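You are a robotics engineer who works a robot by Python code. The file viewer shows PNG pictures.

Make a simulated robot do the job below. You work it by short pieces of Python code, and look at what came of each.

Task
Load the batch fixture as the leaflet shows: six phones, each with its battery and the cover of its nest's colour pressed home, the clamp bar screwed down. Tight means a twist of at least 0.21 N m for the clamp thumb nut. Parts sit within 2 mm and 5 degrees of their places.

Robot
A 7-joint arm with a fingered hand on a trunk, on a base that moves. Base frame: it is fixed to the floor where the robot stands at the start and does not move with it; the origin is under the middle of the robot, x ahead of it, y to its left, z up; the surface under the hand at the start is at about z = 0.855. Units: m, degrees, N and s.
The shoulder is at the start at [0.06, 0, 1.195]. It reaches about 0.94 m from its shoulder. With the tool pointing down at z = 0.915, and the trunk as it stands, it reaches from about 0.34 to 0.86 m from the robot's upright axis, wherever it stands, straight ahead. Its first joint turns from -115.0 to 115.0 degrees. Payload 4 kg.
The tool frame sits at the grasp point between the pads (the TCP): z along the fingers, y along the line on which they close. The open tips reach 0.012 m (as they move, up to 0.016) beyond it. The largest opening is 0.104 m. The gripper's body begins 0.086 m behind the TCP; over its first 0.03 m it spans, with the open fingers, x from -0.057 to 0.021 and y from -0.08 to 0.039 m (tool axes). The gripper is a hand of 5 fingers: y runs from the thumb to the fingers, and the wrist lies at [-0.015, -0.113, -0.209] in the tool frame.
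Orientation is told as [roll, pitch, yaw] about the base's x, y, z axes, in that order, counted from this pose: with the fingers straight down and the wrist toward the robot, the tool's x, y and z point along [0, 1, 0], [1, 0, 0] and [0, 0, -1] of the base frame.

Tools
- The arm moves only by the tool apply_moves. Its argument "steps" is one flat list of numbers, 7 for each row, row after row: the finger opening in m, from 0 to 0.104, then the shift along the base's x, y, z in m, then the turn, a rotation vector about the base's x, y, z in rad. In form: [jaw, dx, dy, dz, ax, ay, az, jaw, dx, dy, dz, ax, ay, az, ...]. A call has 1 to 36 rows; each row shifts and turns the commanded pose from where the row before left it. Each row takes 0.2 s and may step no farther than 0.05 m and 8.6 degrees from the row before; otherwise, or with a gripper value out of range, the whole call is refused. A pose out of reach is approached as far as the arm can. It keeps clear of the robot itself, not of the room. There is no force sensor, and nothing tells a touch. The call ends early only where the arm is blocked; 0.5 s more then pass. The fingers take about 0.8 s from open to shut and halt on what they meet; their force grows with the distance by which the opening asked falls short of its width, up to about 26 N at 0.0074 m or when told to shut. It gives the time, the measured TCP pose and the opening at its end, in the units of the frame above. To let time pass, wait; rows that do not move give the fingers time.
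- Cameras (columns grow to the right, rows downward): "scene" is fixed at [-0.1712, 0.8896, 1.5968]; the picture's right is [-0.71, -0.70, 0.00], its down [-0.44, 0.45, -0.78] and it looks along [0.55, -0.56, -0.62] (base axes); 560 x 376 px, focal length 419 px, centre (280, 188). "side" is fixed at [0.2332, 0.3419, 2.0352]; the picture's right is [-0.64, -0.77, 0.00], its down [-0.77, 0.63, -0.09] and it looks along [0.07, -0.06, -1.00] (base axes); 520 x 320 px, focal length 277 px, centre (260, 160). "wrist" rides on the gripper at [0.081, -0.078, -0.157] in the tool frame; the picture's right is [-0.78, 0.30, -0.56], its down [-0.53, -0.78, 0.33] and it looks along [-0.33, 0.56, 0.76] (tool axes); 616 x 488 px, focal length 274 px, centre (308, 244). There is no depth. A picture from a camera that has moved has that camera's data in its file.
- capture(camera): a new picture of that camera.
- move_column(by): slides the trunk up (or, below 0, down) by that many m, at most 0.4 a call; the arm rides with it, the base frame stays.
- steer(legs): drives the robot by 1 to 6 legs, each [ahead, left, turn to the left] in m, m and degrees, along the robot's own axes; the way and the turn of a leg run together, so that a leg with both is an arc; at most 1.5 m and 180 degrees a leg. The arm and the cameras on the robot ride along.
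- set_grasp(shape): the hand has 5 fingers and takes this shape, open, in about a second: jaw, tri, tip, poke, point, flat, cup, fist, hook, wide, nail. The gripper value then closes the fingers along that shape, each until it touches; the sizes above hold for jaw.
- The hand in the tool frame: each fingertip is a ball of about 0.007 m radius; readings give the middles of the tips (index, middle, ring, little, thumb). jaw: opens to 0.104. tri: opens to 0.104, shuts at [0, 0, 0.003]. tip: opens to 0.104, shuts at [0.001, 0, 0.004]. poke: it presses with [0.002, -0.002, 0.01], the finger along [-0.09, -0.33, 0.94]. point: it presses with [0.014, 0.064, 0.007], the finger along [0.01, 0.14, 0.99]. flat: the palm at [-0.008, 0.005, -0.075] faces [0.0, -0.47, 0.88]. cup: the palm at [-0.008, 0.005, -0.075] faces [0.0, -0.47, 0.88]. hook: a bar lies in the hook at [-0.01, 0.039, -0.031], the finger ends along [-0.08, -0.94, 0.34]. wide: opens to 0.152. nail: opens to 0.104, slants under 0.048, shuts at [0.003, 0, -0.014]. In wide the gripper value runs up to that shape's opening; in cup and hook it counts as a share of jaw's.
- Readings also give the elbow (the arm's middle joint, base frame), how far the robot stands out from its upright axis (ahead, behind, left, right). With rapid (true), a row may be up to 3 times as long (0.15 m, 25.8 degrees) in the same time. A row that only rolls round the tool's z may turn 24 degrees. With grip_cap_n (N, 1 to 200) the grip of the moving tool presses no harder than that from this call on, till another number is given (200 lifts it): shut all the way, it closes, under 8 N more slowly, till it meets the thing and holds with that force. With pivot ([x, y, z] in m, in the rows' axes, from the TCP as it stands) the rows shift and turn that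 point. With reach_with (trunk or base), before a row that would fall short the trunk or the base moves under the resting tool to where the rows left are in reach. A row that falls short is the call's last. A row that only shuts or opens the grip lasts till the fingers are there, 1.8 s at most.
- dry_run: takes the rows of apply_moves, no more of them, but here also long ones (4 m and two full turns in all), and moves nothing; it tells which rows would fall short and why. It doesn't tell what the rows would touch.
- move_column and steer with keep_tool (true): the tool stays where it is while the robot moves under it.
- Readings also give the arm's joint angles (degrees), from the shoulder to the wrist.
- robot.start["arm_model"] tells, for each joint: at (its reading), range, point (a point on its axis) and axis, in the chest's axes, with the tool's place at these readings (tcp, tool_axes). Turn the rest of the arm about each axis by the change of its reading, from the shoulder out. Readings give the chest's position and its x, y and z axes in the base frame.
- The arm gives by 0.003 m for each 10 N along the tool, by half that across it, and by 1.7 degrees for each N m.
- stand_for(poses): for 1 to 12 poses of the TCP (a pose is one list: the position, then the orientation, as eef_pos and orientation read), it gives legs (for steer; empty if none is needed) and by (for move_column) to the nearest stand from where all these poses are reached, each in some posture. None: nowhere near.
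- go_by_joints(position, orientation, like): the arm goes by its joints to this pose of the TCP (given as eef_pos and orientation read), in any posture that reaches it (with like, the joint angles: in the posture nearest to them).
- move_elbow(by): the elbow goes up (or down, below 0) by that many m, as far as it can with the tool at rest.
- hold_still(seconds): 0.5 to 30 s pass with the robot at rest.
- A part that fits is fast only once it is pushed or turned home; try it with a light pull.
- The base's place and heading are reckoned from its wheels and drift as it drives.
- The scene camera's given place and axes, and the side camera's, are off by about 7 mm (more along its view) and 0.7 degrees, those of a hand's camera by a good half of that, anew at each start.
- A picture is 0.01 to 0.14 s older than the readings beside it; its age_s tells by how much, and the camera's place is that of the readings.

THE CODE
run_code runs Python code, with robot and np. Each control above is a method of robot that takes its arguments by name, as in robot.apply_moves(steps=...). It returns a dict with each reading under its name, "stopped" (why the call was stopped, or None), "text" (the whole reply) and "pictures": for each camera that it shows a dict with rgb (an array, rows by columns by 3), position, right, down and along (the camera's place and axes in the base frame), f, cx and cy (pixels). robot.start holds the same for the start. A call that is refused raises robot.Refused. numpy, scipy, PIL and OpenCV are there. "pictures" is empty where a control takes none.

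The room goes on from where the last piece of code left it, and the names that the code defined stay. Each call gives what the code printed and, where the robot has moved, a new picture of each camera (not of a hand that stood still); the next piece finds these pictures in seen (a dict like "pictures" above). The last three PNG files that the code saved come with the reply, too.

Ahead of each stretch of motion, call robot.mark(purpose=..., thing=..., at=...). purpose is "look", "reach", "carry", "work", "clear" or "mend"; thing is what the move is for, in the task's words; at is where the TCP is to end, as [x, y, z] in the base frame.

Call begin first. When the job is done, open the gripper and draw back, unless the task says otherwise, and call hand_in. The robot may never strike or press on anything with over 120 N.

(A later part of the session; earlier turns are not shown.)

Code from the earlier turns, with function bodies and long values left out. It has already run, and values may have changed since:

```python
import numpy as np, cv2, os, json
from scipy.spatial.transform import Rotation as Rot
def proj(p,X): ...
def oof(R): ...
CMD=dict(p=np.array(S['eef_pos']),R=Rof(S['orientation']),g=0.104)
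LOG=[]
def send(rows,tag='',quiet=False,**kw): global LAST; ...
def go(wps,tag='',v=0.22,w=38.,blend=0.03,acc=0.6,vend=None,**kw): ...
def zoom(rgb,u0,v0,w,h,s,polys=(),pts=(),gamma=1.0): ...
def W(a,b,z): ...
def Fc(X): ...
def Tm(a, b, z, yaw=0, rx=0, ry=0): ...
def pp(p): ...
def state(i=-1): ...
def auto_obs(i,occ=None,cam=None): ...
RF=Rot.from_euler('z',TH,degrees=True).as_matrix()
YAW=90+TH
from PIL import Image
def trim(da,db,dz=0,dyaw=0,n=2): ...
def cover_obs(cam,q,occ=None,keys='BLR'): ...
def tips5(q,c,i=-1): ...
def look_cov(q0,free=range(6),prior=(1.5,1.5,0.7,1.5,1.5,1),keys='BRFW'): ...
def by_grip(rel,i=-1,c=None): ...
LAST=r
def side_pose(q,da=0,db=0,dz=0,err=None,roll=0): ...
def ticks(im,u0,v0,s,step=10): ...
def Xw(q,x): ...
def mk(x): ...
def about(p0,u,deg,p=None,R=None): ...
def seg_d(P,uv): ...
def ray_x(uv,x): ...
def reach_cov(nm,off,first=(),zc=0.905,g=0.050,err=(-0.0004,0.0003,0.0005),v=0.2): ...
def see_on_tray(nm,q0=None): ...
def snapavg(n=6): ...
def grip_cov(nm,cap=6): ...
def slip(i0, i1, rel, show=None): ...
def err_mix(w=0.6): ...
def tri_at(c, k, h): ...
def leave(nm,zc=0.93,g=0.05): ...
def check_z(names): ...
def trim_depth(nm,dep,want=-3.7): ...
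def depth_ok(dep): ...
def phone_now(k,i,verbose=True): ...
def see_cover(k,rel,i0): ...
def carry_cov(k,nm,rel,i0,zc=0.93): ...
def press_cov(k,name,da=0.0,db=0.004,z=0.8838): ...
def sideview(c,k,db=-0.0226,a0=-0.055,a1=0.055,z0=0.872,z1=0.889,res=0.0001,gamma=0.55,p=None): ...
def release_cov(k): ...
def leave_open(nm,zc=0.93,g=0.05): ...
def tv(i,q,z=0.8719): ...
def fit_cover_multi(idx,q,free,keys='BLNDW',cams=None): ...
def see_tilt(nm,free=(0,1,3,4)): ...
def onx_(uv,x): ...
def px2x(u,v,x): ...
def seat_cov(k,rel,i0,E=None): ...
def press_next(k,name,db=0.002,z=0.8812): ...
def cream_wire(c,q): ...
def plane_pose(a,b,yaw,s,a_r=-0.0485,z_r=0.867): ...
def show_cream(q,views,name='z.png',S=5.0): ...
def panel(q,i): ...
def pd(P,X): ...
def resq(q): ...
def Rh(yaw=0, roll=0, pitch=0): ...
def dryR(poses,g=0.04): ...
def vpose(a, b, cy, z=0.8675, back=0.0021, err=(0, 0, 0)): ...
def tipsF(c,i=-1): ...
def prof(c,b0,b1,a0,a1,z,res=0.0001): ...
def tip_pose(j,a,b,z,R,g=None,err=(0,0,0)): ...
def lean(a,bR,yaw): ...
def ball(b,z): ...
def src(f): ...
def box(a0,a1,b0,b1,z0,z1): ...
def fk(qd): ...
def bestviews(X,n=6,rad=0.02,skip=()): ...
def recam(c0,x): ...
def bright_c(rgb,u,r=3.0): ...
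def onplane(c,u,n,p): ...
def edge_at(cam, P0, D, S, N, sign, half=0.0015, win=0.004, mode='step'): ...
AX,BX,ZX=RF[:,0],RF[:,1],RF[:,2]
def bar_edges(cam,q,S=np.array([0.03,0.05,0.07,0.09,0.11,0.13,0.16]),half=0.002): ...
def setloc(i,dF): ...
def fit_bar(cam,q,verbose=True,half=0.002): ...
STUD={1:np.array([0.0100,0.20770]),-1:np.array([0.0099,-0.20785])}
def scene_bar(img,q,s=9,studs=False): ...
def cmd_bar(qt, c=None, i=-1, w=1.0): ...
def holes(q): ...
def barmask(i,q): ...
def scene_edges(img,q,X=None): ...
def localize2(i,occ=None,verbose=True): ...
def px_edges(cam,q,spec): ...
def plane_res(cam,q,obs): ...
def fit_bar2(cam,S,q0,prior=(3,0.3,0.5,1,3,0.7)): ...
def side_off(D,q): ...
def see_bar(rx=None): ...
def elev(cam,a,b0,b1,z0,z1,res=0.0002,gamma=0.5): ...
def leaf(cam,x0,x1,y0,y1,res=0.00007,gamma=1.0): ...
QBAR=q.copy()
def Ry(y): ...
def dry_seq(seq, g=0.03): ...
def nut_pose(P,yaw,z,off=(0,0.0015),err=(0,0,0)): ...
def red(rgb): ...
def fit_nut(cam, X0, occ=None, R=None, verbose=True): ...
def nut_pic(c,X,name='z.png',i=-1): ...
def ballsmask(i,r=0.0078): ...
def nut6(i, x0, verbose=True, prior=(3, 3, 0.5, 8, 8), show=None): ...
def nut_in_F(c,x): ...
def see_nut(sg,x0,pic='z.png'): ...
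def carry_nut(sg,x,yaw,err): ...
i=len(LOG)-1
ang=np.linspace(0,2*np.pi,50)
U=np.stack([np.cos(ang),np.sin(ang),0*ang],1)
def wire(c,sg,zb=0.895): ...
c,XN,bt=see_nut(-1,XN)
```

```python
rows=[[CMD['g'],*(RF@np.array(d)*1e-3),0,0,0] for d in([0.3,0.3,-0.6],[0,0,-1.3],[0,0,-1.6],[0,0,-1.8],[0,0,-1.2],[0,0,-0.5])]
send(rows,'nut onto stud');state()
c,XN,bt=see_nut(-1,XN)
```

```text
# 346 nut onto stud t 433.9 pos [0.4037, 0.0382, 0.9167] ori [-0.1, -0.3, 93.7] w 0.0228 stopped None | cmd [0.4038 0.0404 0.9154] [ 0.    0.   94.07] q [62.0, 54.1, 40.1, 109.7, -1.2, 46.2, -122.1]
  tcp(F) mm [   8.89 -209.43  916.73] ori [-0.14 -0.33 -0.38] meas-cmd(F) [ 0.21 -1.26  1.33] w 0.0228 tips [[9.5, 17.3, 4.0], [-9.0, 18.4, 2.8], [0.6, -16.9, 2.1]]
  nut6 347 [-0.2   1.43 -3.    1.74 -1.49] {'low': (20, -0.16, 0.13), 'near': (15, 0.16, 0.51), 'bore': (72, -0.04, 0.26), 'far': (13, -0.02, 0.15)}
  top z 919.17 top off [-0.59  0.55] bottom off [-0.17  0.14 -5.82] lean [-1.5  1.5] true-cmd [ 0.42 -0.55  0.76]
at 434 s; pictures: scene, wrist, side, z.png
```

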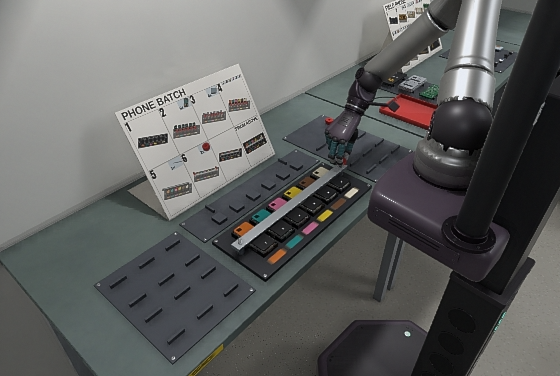

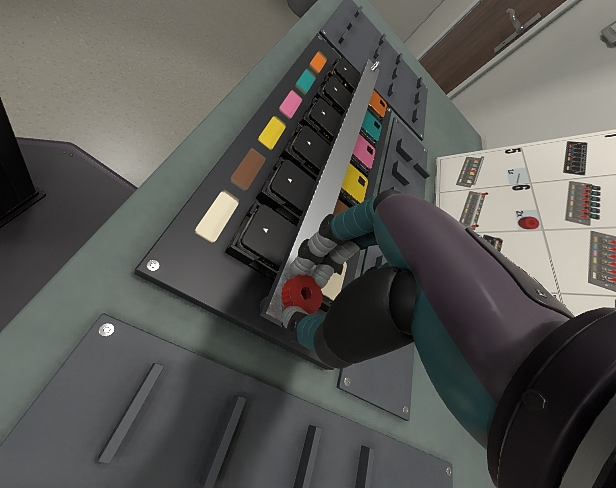

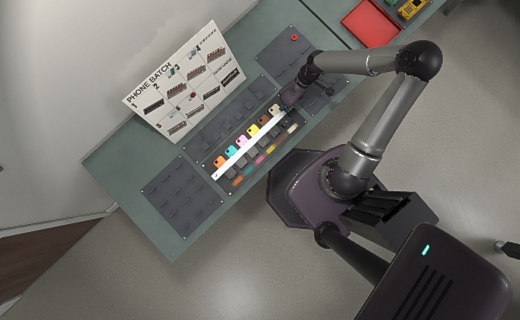

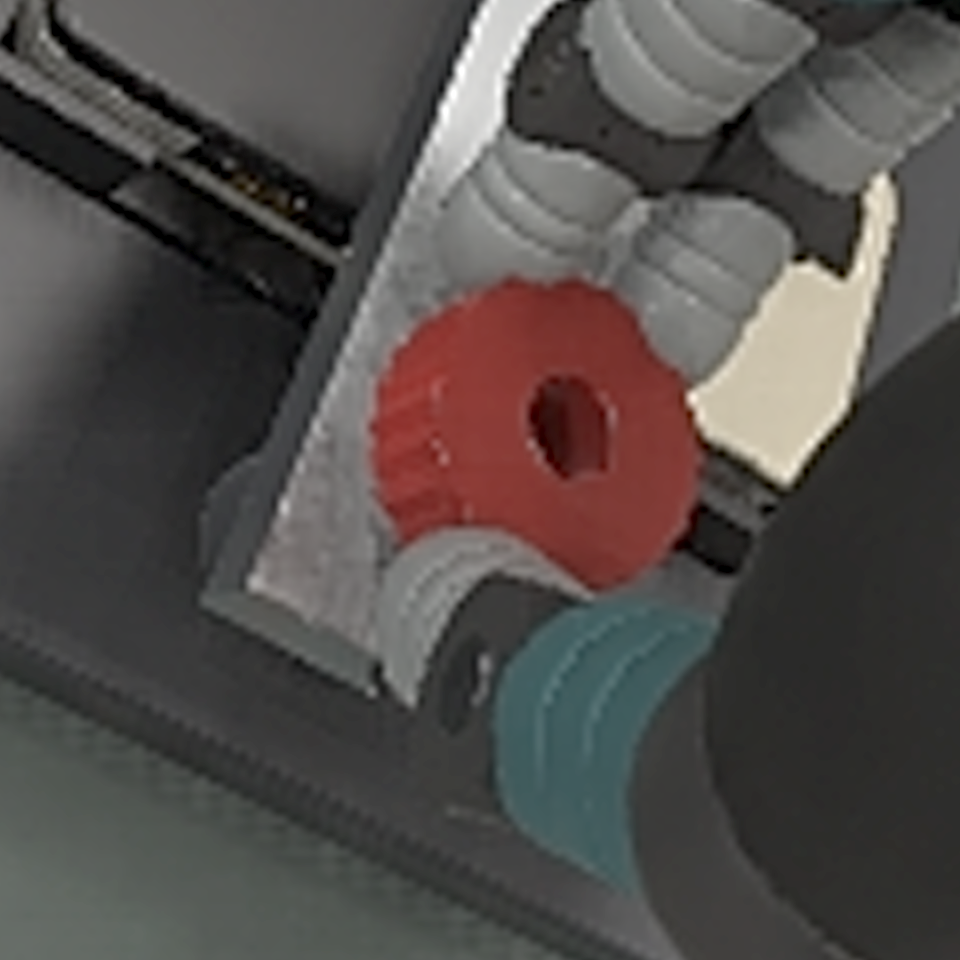

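```python
rows=[[CMD['g'],*(RF@np.array(d)*1e-3),0,0,0] for d in([0.1,-0.1,-1.2],[0.1,-0.1,-1.8],[0,0,-1.8],[0,0,-1.6],[0,0,-1.2],[0,0,-0.6])]
send(rows,'nut down');state()
c,XN,bt=see_nut(-1,XN)
print([l for l in LAST['text'].split('\n') if 'allow' in l])
```

```text
# 348 nut down t 435.2 pos [0.4026, 0.0403, 0.9117] ori [-0.1, -0.3, 93.7] w 0.0228 stopped None | cmd [0.404  0.0402 0.9072] [ 0.    0.   94.07] q [61.8, 54.9, 39.8, 109.4, -1.5, 45.8, -122.3]
  tcp(F) mm [   8.44 -209.19  911.07] ori [-0.16 -0.27 -0.37] meas-cmd(F) [-0.44 -0.83  3.87] w 0.0228 tips [[7.5, 16.3, 2.6], [-9.0, 18.4, 2.8], [0.4, -17.6, 1.8]]
  nut6 349 [-1.46  1.64 -3.   -1.55  0.11] {'low': (21, -0.01, 0.08), 'near': (14, 0.39, 0.69), 'bore': (72, -0.03, 0.22), 'far': (15, 0.11, 0.18)}
  top z 914.73 top off [0.74 0.6 ] bottom off [  0.73   1.11 -10.26] lean [ 0.  -1.8] true-cmd [ 0.29 -0.5   4.53]
["joints allow a turn about the tool's z of: [360.0, -130.0]"]
at 435 s; pictures: scene, wrist, side, z.png
```

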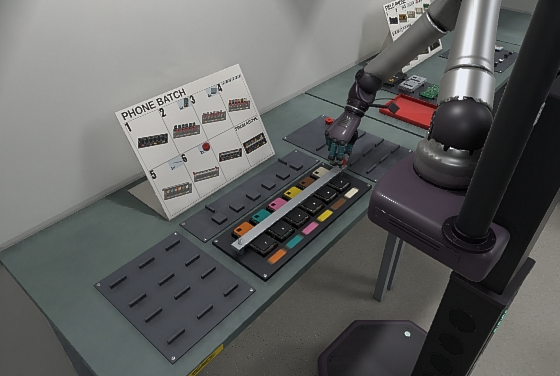

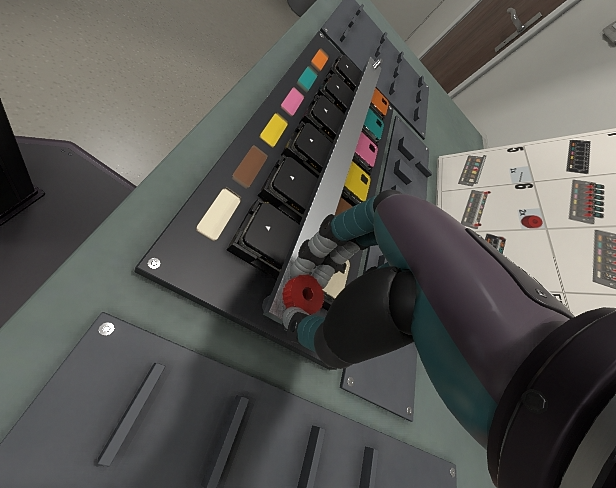

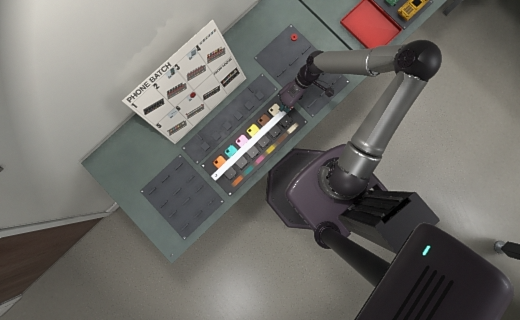

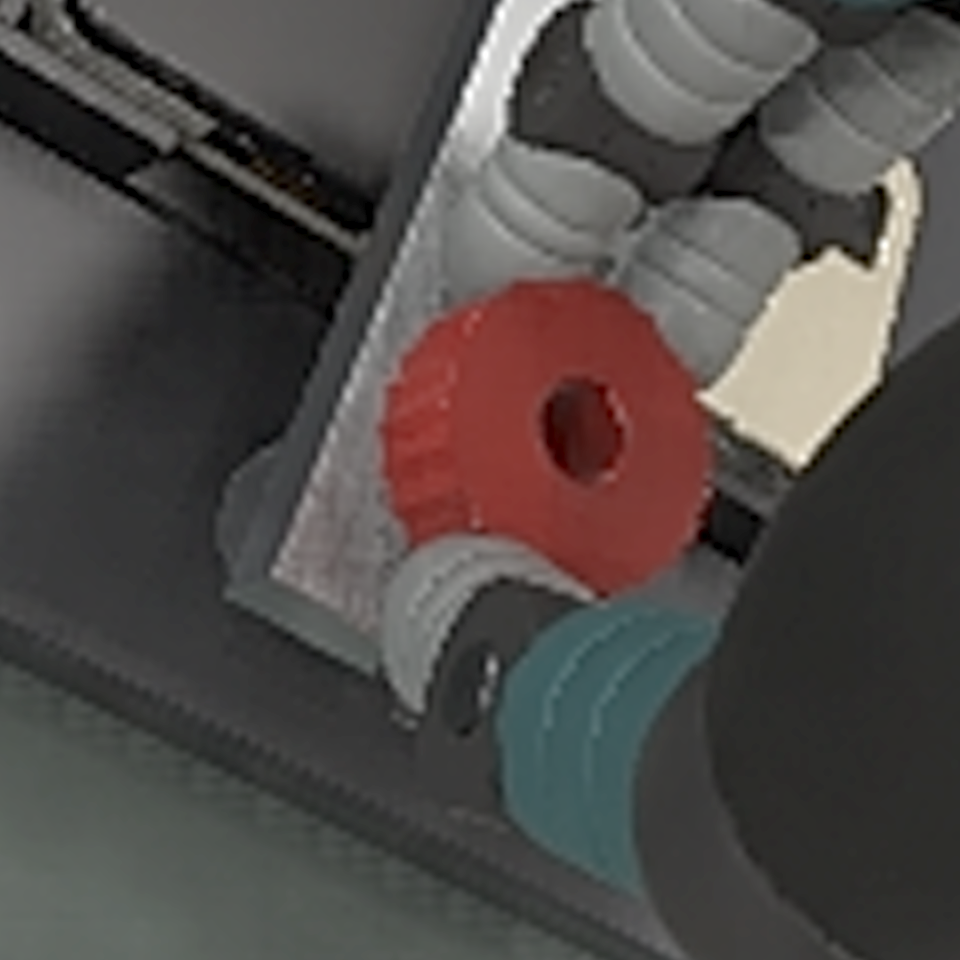

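```python
TURN=0.0
def turn(sg,deg,dz,off=(-0.0004,0.0012),err=(0.0003,-0.0003),step=12,dz0=0.0,tag='turn nut',g=None,**kw):
    global TURN
    n=max(3,int(np.ceil(abs(deg)/step))+2);w=np.minimum(1,np.minimum(np.arange(1,n+1),np.arange(n,0,-1))/3.);s=np.cumsum(w)/w.sum()
    g=CMD['g'] if g is None else g;R=CMD['R'];p=CMD['p'].copy();C=W(STUD[sg][0]-err[0],STUD[sg][1]-err[1],0);o=np.array([off[0],off[1],0])
    e0=(p+R@o-C)*[1,1,0];rows=[];z0=p[2];a0=0
    for k in range(n):
        a=-np.radians(deg)*s[k];Rk=Rot.from_rotvec([0,0,a]).as_matrix()@R;f=min(1,(k+1)/3)
        q_=C-Rk@o+e0*(1-f);q_[2]=z0+dz*s[k]+dz0*f;rows.append([g,*(q_-p),0,0,a-a0]);p=q_;a0=a
    try: r=send(rows,tag,**kw)
    except robot.Refused as e:
        print('refused',e);return None
    TURN+=deg;state();return r
def nut_z(sg,x0,pic='z.png'):
    # the nut is on the stud's axis, so its bore's place in the picture gives its height
    i=snapavg(6);c=localize2(i,barmask(i,QBAR),verbose=False);x=nut6(i,x0,prior=(3,3,0.01,3,3),verbose=False)
    X=c['t']+c['R']@x[:3];C=np.array(c['position']);d=Fc(X)-Fc(C);s=(STUD[sg]-Fc(C)[:2])@d[:2]/(d[:2]@d[:2]);Y=Fc(C)+d*s
    xt=c['R'].T@(W(*Y)-c['t'])
    print('  turned %.0f'%TURN,'nut top z %.2f'%(Y[2]*1e3),'miss',((Y[:2]-STUD[sg])*1e3).round(2),'in tool',(xt*1e3).round(2),'true-cmd',(((c['t']-LOG[i]['cmd_p'])@RF)*1e3).round(2),'yaw lag %.2f'%np.degrees(Rot.from_matrix(c['R']@CMD['R'].T).as_rotvec()[2]),'marks',len(auto_obs(i,barmask(i,QBAR),cam=c)))
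    return c,x,Y[2]
c,XN,z_=nut_z(-1,XN);iT0=len(LOG)-1
robot.mark(purpose='work',thing='screw the thumb nut down',at=list(CMD['p']))
r=turn(-1,180,-0.0008,dz0=0.0012)
if r:
    c,XN,z_=nut_z(-1,XN);Image.fromarray(np.hstack([zoom(LOG[i]['pic']['rgb'],260,245,85,100,9,gamma=0.7) for i in(iT0,-1)])).save('z.png')
```

```text
turned 0 nut top z 916.01 miss [ 0.05 -0.05] in tool [-0.78  0.99 -4.28] true-cmd [ 0.28 -0.5   4.52] yaw lag -0.38 marks 10
# 351 turn nut t 439.1 pos [0.4065, 0.0425, 0.9116] ori [0.0, -0.2, -85.8] w 0.0221 stopped None | cmd [0.405  0.0423 0.9076] [  0.     0.   -85.93] q [51.8, 75.9, 66.9, 127.0, 74.8, -98.2, -19.2]
  tcp(F) mm [  11.58 -206.28  911.16] ori [  -0.03   -0.18 -179.9 ] meas-cmd(F) [1.58 0.07 3.56] w 0.0221 tips [[7.5, 16.3, 2.6], [-8.9, 17.5, 2.7], [0.4, -17.6, 1.8]]
  turned 180 nut top z 914.27 miss [ 0.1 -0.1] in tool [-0.91  1.28 -4.15] true-cmd [ 0.9  -0.34  2.51] yaw lag 0.06 marks 3
at 439 s; pictures: scene, wrist, side, z.png
```

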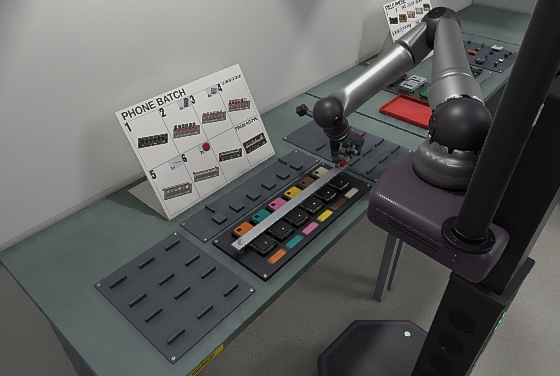

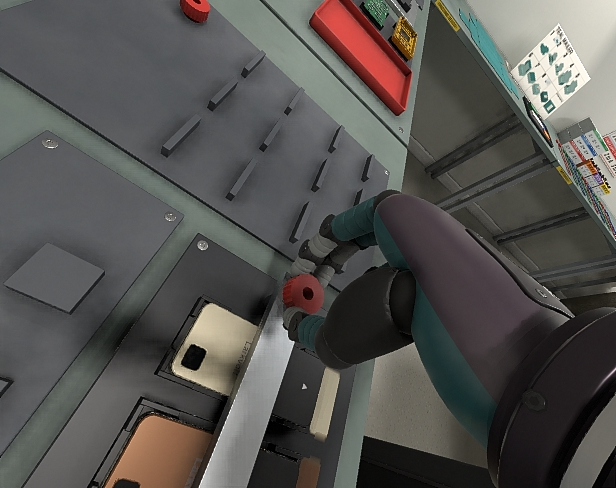

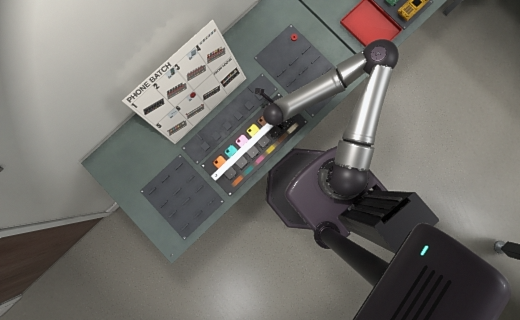

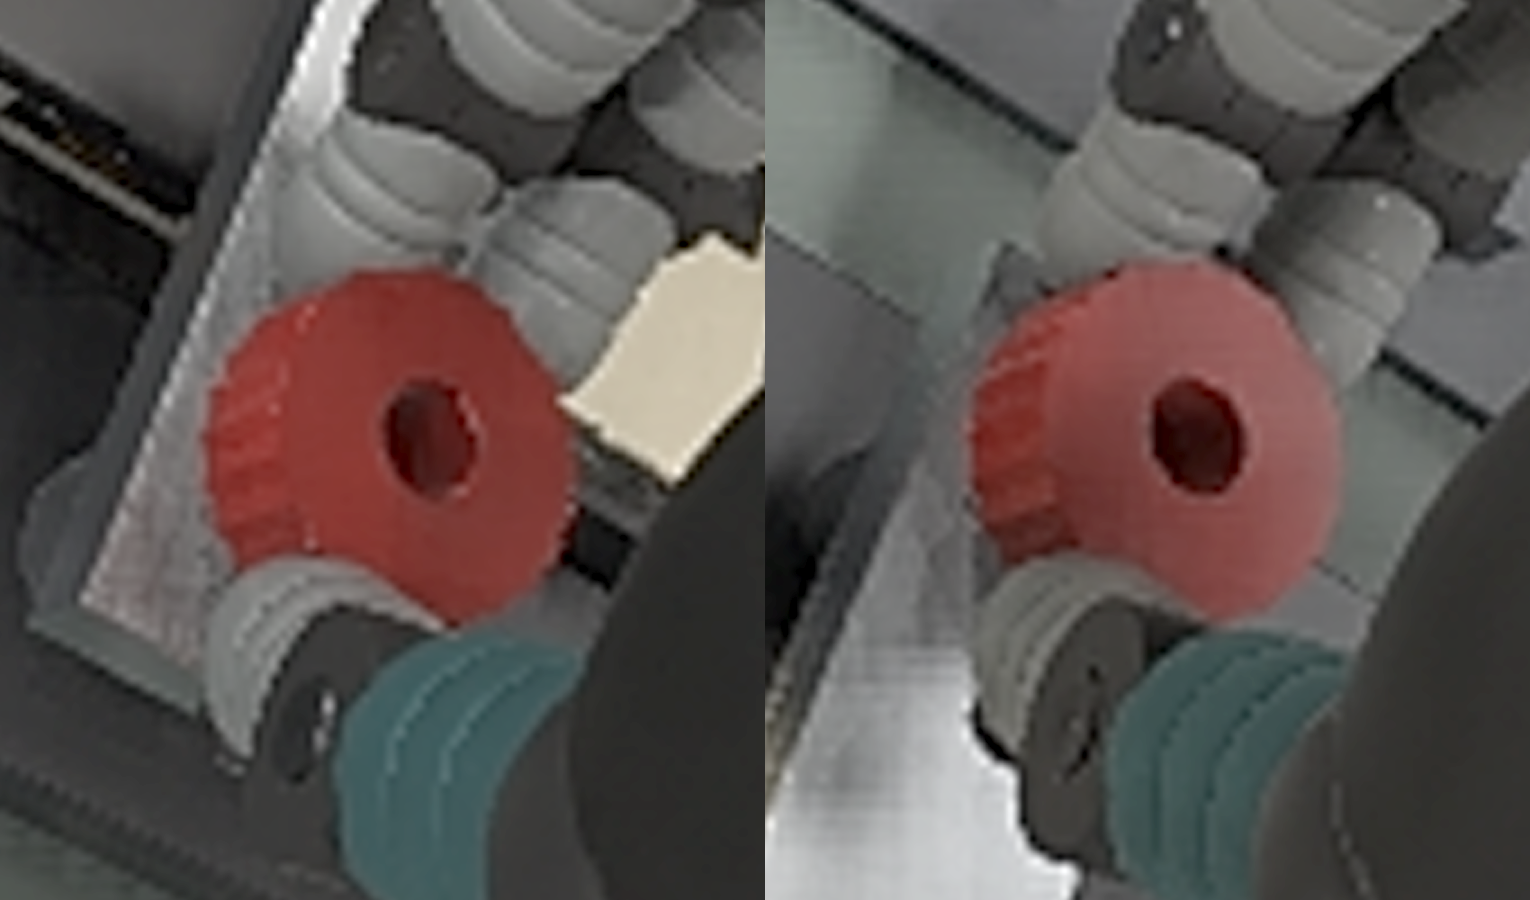

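```python
iT1=len(LOG)-1
print(dry_seq([(CMD['p'],oof(CMD['R'])[2]-30*j) for j in range(0,11)]).split('\nfingertips')[0])
r=turn(-1,180,-0.0010,off=(-0.0007,0.0012))
c,XN,z_=nut_z(-1,XN);Image.fromarray(np.hstack([zoom(LOG[i]['pic']['rgb'],260,245,85,100,7,gamma=0.7) for i in(iT0,iT1,-1)])).save('z.png')
print([l for l in LAST['text'].split('\n') if 'allow' in l])
```

```text
would fall short: row 11 (row 11: joint 5, 7 at its end (1 is at the shoulder); short by 0.002 m and 23.0 degrees; another posture of the arm reaches the last pose; with reach_with the robot looks for a place from which the rows are in reach)
# 353 turn nut t 443.0 pos [0.4047, 0.0388, 0.9094] ori [-0.4, -0.2, 94.1] w 0.0221 stopped None | cmd [0.4041 0.0398 0.9066] [ 0.    0.   94.07] q [79.4, 78.6, 67.1, 109.1, 135.9, -56.6, 91.0]
  tcp(F) mm [  10.06 -209.88  909.32] ori [-0.34 -0.22 -0.01] meas-cmd(F) [ 1.16 -1.13  2.72] w 0.0221 tips [[7.9, 17.6, 3.1], [-8.9, 18.2, 3.3], [0.4, -17.6, 1.8]]
  turned 360 nut top z 914.54 miss [ 0. -0.] in tool [-0.51  1.38 -4.97] true-cmd [ 0.5  -0.47  2.96] yaw lag 0.02 marks 10
["joints allow a turn about the tool's z of: [90.0, -360.0]"]
at 443 s; pictures: scene, wrist, side, z.png
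```

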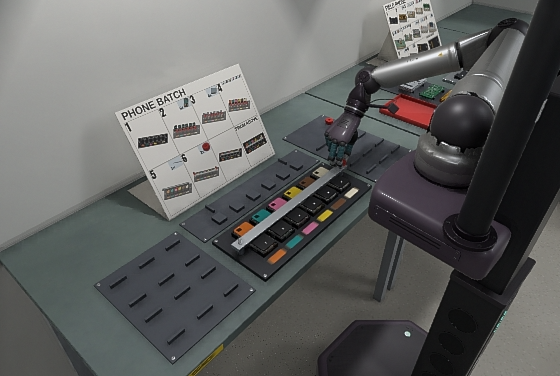

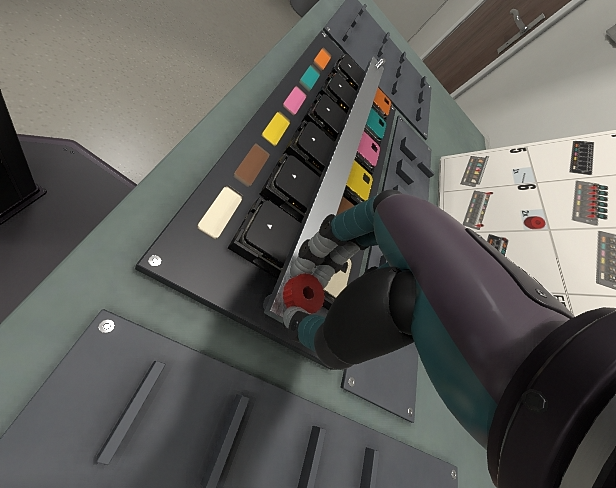

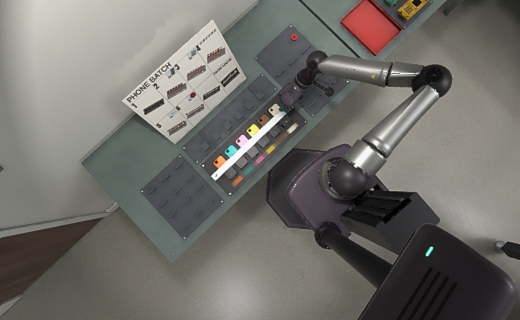

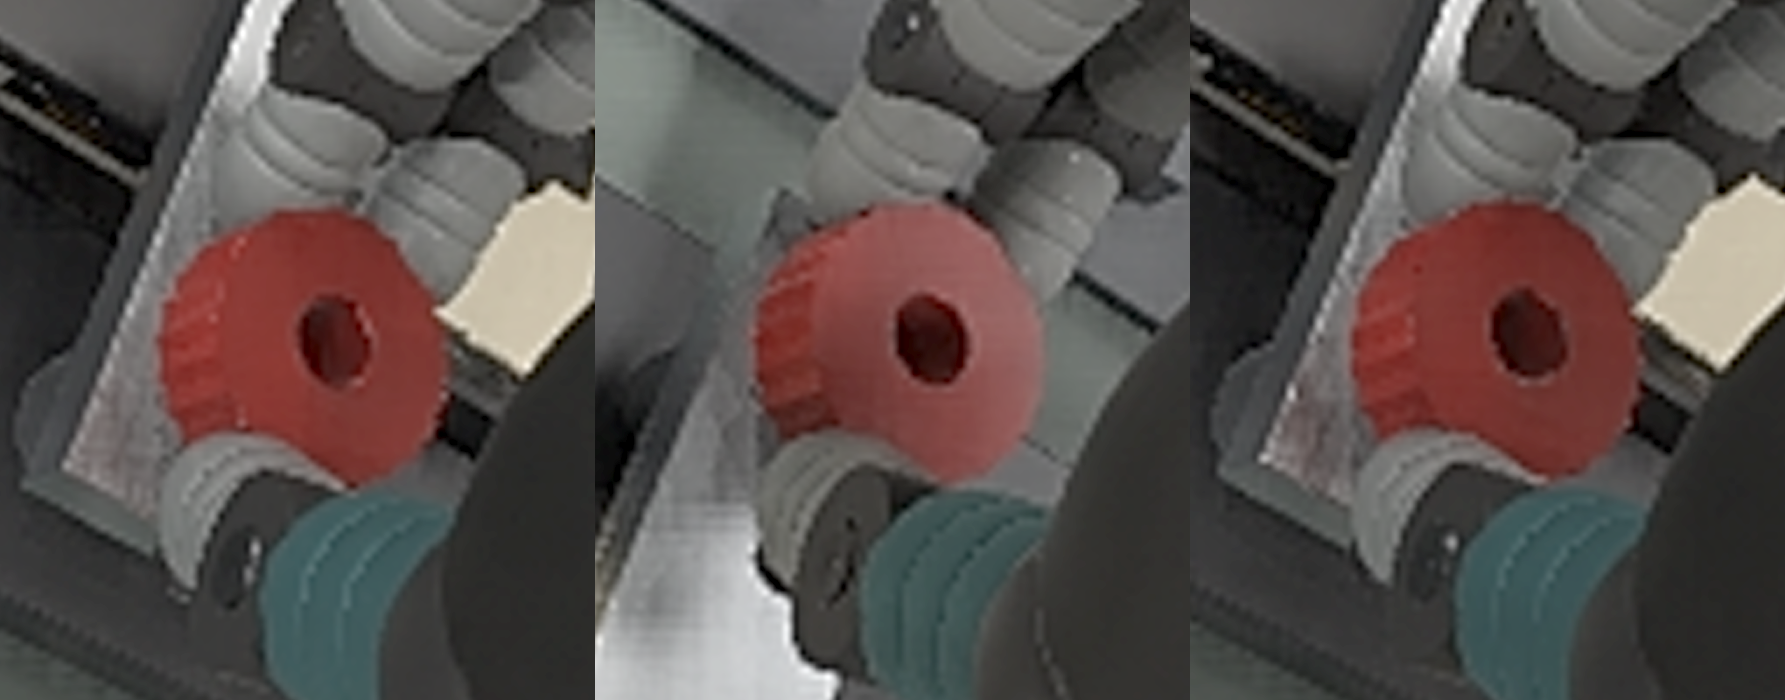

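```python
print([l for l in LAST['text'].split('\n') if 'elbow' in l])
r=turn(-1,70,0.0,off=(-0.0005,0.0013),dz0=0.0008)
y=oof(CMD['R'])[2]
print(dry_seq([(CMD['p']+[0,0,0.005],y+30*j) for j in range(0,21)]).split('\nfingertips')[0])
print([l for l in LAST['text'].split('\n') if 'allow' in l or 'elbow' in l])
c,XN,z_=nut_z(-1,XN)
```

```text
['elbow: [0.1429, -0.2125, 1.2668]']
# 355 turn nut t 445.1 pos [0.4036, 0.0408, 0.9093] ori [-0.3, -0.4, 24.5] w 0.0221 stopped None | cmd [0.4033 0.041  0.9074] [ 0.    0.   24.07] q [69.1, 48.8, 38.6, 133.4, 145.8, 11.9, 144.8]
  tcp(F) mm [   8.84 -208.12  909.48] ori [ -0.33  -0.41 -69.62] meas-cmd(F) [ 0.63 -0.6   2.08] w 0.0221 tips [[7.9, 17.6, 3.1], [-8.2, 17.7, 2.7], [1.2, -15.9, 2.2]]
would fall short: row 21 (row 21: joint 7 at its end (1 is at the shoulder); short by 0.001 m and 30.0 degrees; another posture of the arm reaches the last pose; with reach_with the robot looks for a place from which the rows are in reach)
['elbow: [0.173, -0.1221, 1.422]', "joints allow a turn about the tool's z of: [20.0, -360.0]"]
  turned 430 nut top z 913.93 miss [0.12 0.26] in tool [-0.17  1.44 -4.95] true-cmd [ 0.45 -0.42  1.56] yaw lag 0.37 marks 4
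at 445 s; pictures: scene, wrist, side
```

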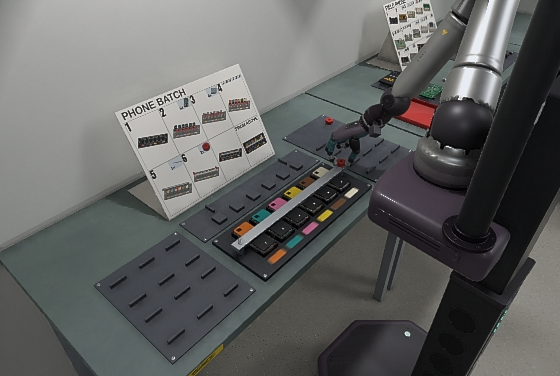

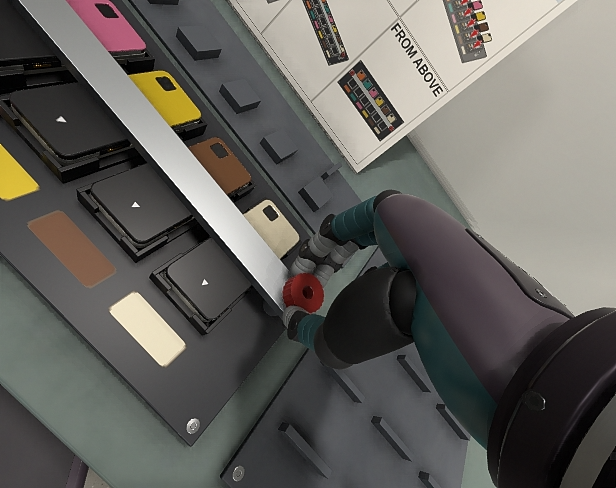

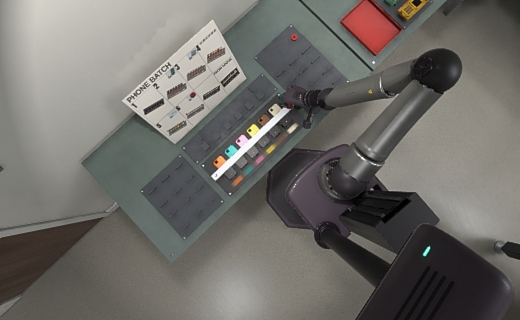

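```python
def unwind(sg,deg,ztop,err=(0.0003,-0.0003,0.0007),step=20,gopen=0.048,lift=0.005):
    R=CMD['R'];p=CMD['p'].copy();C=W(STUD[sg][0]-err[0],STUD[sg][1]-err[1],0);o=np.array([0,0.0013,0]);zend=ztop-0.0027-err[2]
    Rend=Rot.from_rotvec([0,0,np.radians(deg)]).as_matrix()@R;pe=C-Rend@o;pe[2]=zend
    robot.mark(purpose='reach',thing='thumb nut, for the next stroke',at=list(pe))
    mid=C.copy();mid[2]=zend+lift;d0=mid-p;d1=pe-mid;ramp=[3,8,14];n=int(np.ceil((deg-2*sum(ramp))/step));st=(deg-2*sum(ramp))/n;rz=lambda a:[0,0,np.radians(a)]
    rows=[[0.036,0,0,0,0,0,0],[gopen,*(d0*0.5),*rz(3)],[gopen,*(d0*0.5),*rz(8)],[gopen,0,0,0,*rz(14)]]+[[gopen,0,0,0,*rz(st)]]*n+[[gopen,0,0,0,*rz(14)],[0.044,*(d1*0.5),*rz(8)],[0.040,*(d1*0.5),*rz(3)]]
    r=send(rows,'swing back');state();return r
r=unwind(-1,540,0.9139)
c,x_,z_=nut_z(-1,[0,0.0013,-0.0027,0,0]);Image.fromarray(zoom(LOG[-1]['pic']['rgb'],240,235,120,130,7,gamma=0.7)).save('z.png')
print([l for l in LAST['text'].split('\n') if 'allow' in l or 'elbow' in l])
```

```text
# 357 swing back t 452.9 pos [0.407, 0.0411, 0.9111] ori [-0.4, 0.0, -156.2] w 0.038 stopped None | cmd [0.4059 0.0416 0.9105] [   0.      0.   -155.93] q [41.4, 63.5, 50.6, 104.0, -54.4, 84.1, -165.1]
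  tcp(F) mm [  11.59 -207.74  910.19] ori [  -0.39   -0.01 -250.25] meas-cmd(F) [ 0.77 -0.64 -0.31] w 0.038 tips [[8.9, 27.4, 4.6], [-8.7, 26.8, 4.5], [-0.3, -29.9, 3.1]]
  turned 430 nut top z 913.85 miss [0.11 0.23] in tool [ 0.29  0.72 -3.21] true-cmd [-0.25  0.02  0.15] yaw lag -0.16 marks 4
['elbow: [0.3162, -0.0843, 1.3516]', "joints allow a turn about the tool's z of: [360.0, -20.0]"]
at 453 s; pictures: scene, wrist, side, z.png
```

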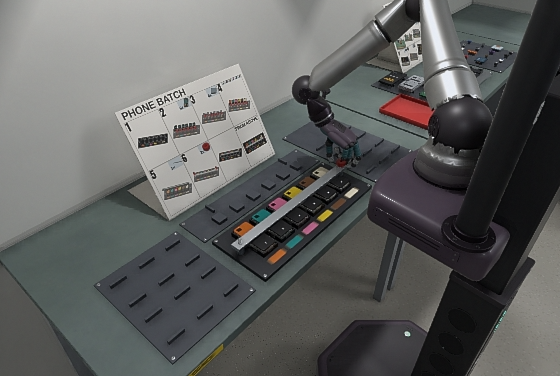

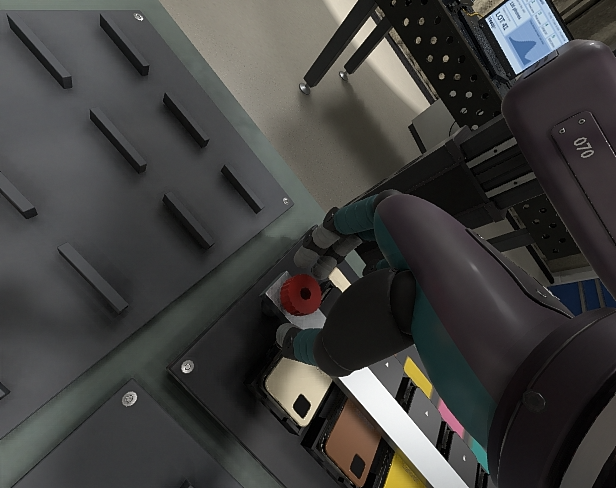

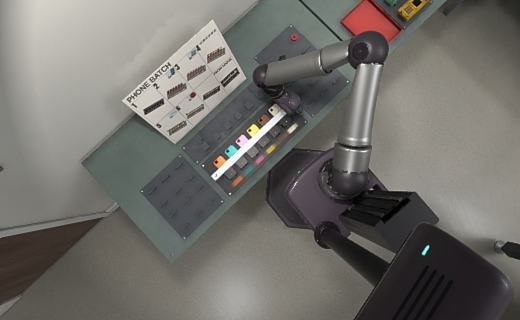

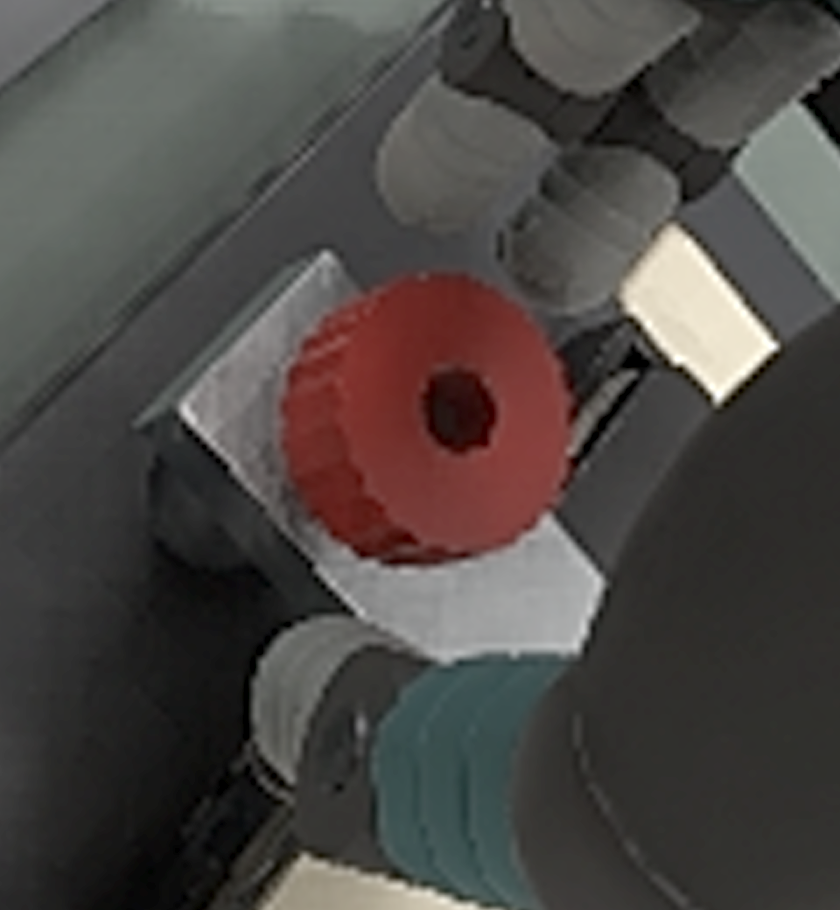

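```python
def turn(sg,deg,dz,off=(-0.0002,0.0013),err=(0.0003,-0.0003),step=12,dz0=0.0,tag='turn nut',close=False,**kw):
    global TURN
    n=max(3,int(np.ceil(abs(deg)/step))+2);w=np.minimum(1,np.minimum(np.arange(1,n+1),np.arange(n,0,-1))/3.);s=np.cumsum(w)/w.sum()
    g=0.008;R=CMD['R'];p=CMD['p'].copy();C=W(STUD[sg][0]-err[0],STUD[sg][1]-err[1],0);o=np.array([off[0],off[1],0])
    e0=(p+R@o-C)*[1,1,0];rows=[[g,0,0,0,0,0,0]] if close else [];z0=p[2];a0=0
    for k in range(n):
        a=-np.radians(deg)*s[k];Rk=Rot.from_rotvec([0,0,a]).as_matrix()@R;f=min(1,(k+1)/3)
        q_=C-Rk@o+e0*(1-f);q_[2]=z0+dz*s[k]+dz0*f;rows.append([g,*(q_-p),0,0,a-a0]);p=q_;a0=a
    try: r=send(rows,tag,**kw)
    except robot.Refused as e:
        print('refused',e);return None
    TURN+=deg;state();return r
print(dry_seq([(CMD['p'],oof(CMD['R'])[2]-30*j) for j in range(0,20)]).split('\nfingertips')[0])
robot.mark(purpose='work',thing='screw the thumb nut down',at=list(CMD['p']-[0,0,0.002]))
r=turn(-1,540,-0.0022,step=16.5,close=True,grip_cap_n=18)
if r:
    c,XN,z_=nut_z(-1,XN);Image.fromarray(np.hstack([zoom(LOG[i]['pic']['rgb'],260,245,85,100,9,gamma=0.7) for i in(356,-1)])).save('z.png')
    print([l for l in LAST['text'].split('\n') if 'allow' in l or 'elbow' in l])
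```

```text
would fall short: row 20 (row 20: joint 5, 7 at its end (1 is at the shoulder); short by 0.001 m and 3.0 degrees; another posture of the arm reaches the last pose; with reach_with the robot looks for a place from which the rows are in reach)
# 359 turn nut t 461.4 pos [0.4034, 0.0396, 0.9086] ori [-0.1, -0.2, 24.0] w 0.0208 stopped None | cmd [0.4034 0.0407 0.9083] [ 0.    0.   24.07] q [69.3, 49.3, 39.0, 133.2, 149.6, 11.6, 141.4]
  tcp(F) mm [   8.44 -208.34  908.35] ori [ -0.12  -0.18 -70.13] meas-cmd(F) [ 0.13 -0.54  0.05] w 0.0208 tips [[8.3, 16.9, 3.5], [-10.5, 17.1, 2.7], [-0.3, -16.9, 1.9]]
  turned 970 nut top z 912.25 miss [0.16 0.34] in tool [ 0.47  1.17 -4.37] true-cmd [ 0.82 -0.55 -0.42] yaw lag -0.14 marks 3
['elbow: [0.1693, -0.1249, 1.4243]', "joints allow a turn about the tool's z of: [20.0, -360.0]"]
at 461 s; pictures: scene, wrist, side, z.png
```

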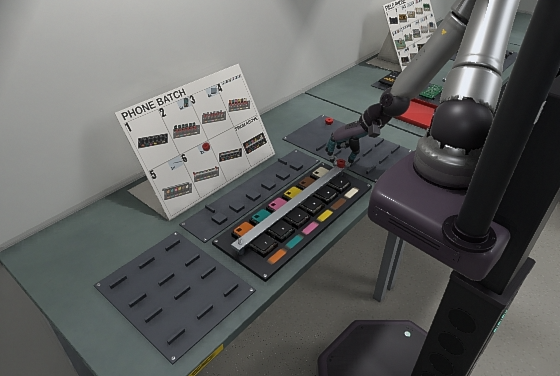

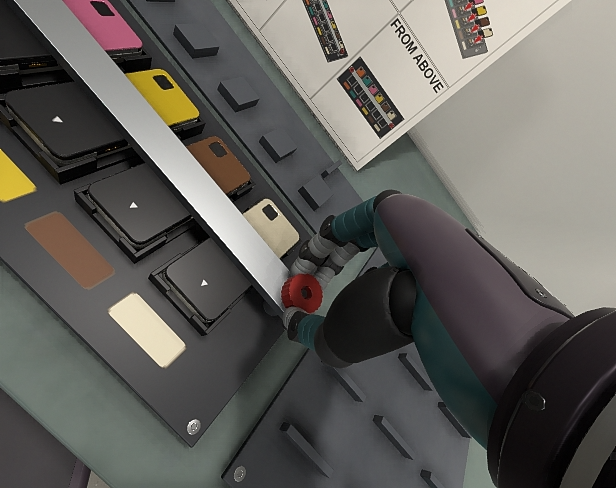

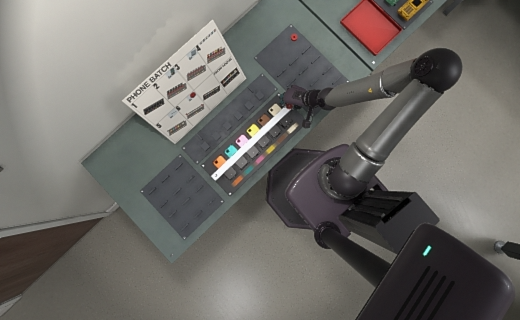

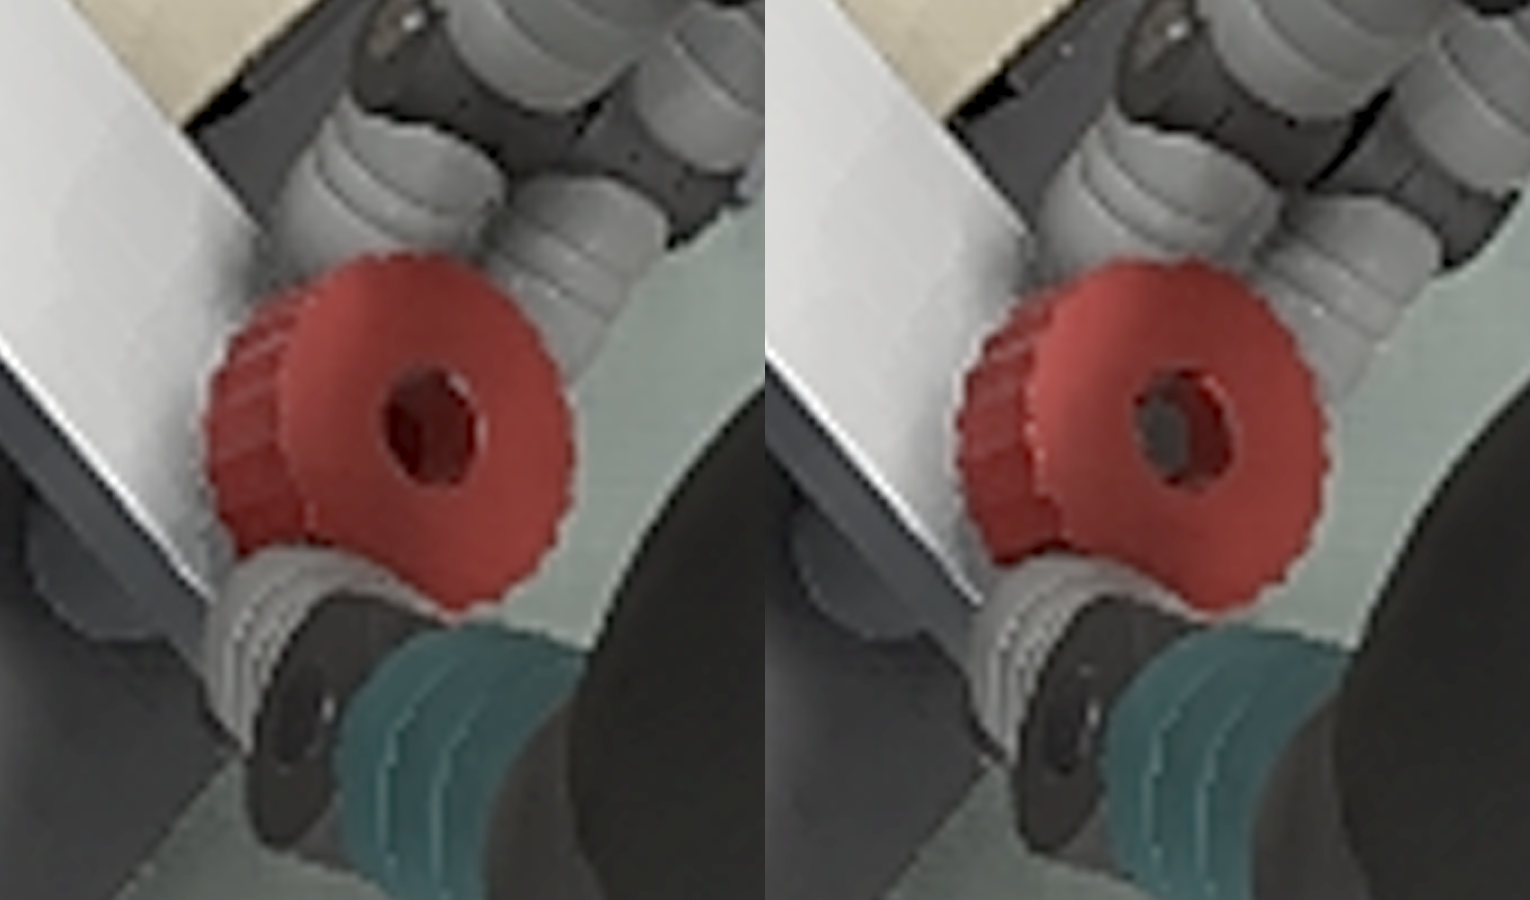

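```python
r=unwind(-1,550,0.9126)
c,x_,z_=nut_z(-1,[0,0.0013,-0.0027,0,0]);Image.fromarray(np.hstack([zoom(LOG[i]['pic']['rgb'],250,245,100,110,8,gamma=0.7) for i in(358,-1)])).save('z.png')
print([l for l in LAST['text'].split('\n') if 'allow' in l or 'elbow' in l])
print(dry_seq([(CMD['p'],oof(CMD['R'])[2]-30*j) for j in range(0,21)]).split('\nfingertips')[0])
```

```text
# 361 swing back t 469.4 pos [0.4062, 0.0416, 0.9078] ori [-0.3, -0.1, -145.9] w 0.0403 stopped None | cmd [0.4057 0.0418 0.9092] [   0.      0.   -145.93] q [39.2, 62.0, 49.5, 106.6, -58.5, 83.0, -170.3]
  tcp(F) mm [  11.56 -207.78  907.91] ori [  -0.38   -0.07 -239.96] meas-cmd(F) [ 0.83 -0.88 -1.29] w 0.0403 tips [[9.7, 28.0, 4.1], [-8.5, 26.5, 3.7], [0.5, -28.0, 3.0]]
  turned 970 nut top z 911.75 miss [0.08 0.29] in tool [ 0.81  0.76 -3.49] true-cmd [-0.51  0.44 -0.94] yaw lag 0.08 marks 5
['elbow: [0.3205, -0.0719, 1.3573]', "joints allow a turn about the tool's z of: [360.0, -10.0]"]
would fall short: row 21 (row 21: joint 5, 7 at its end (1 is at the shoulder); short by 0.001 m and 23.0 degrees; another posture of the arm reaches the last pose; with reach_with the robot looks for a place from which the rows are in reach)
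at 469 s; pictures: scene, wrist, side, z.png
```

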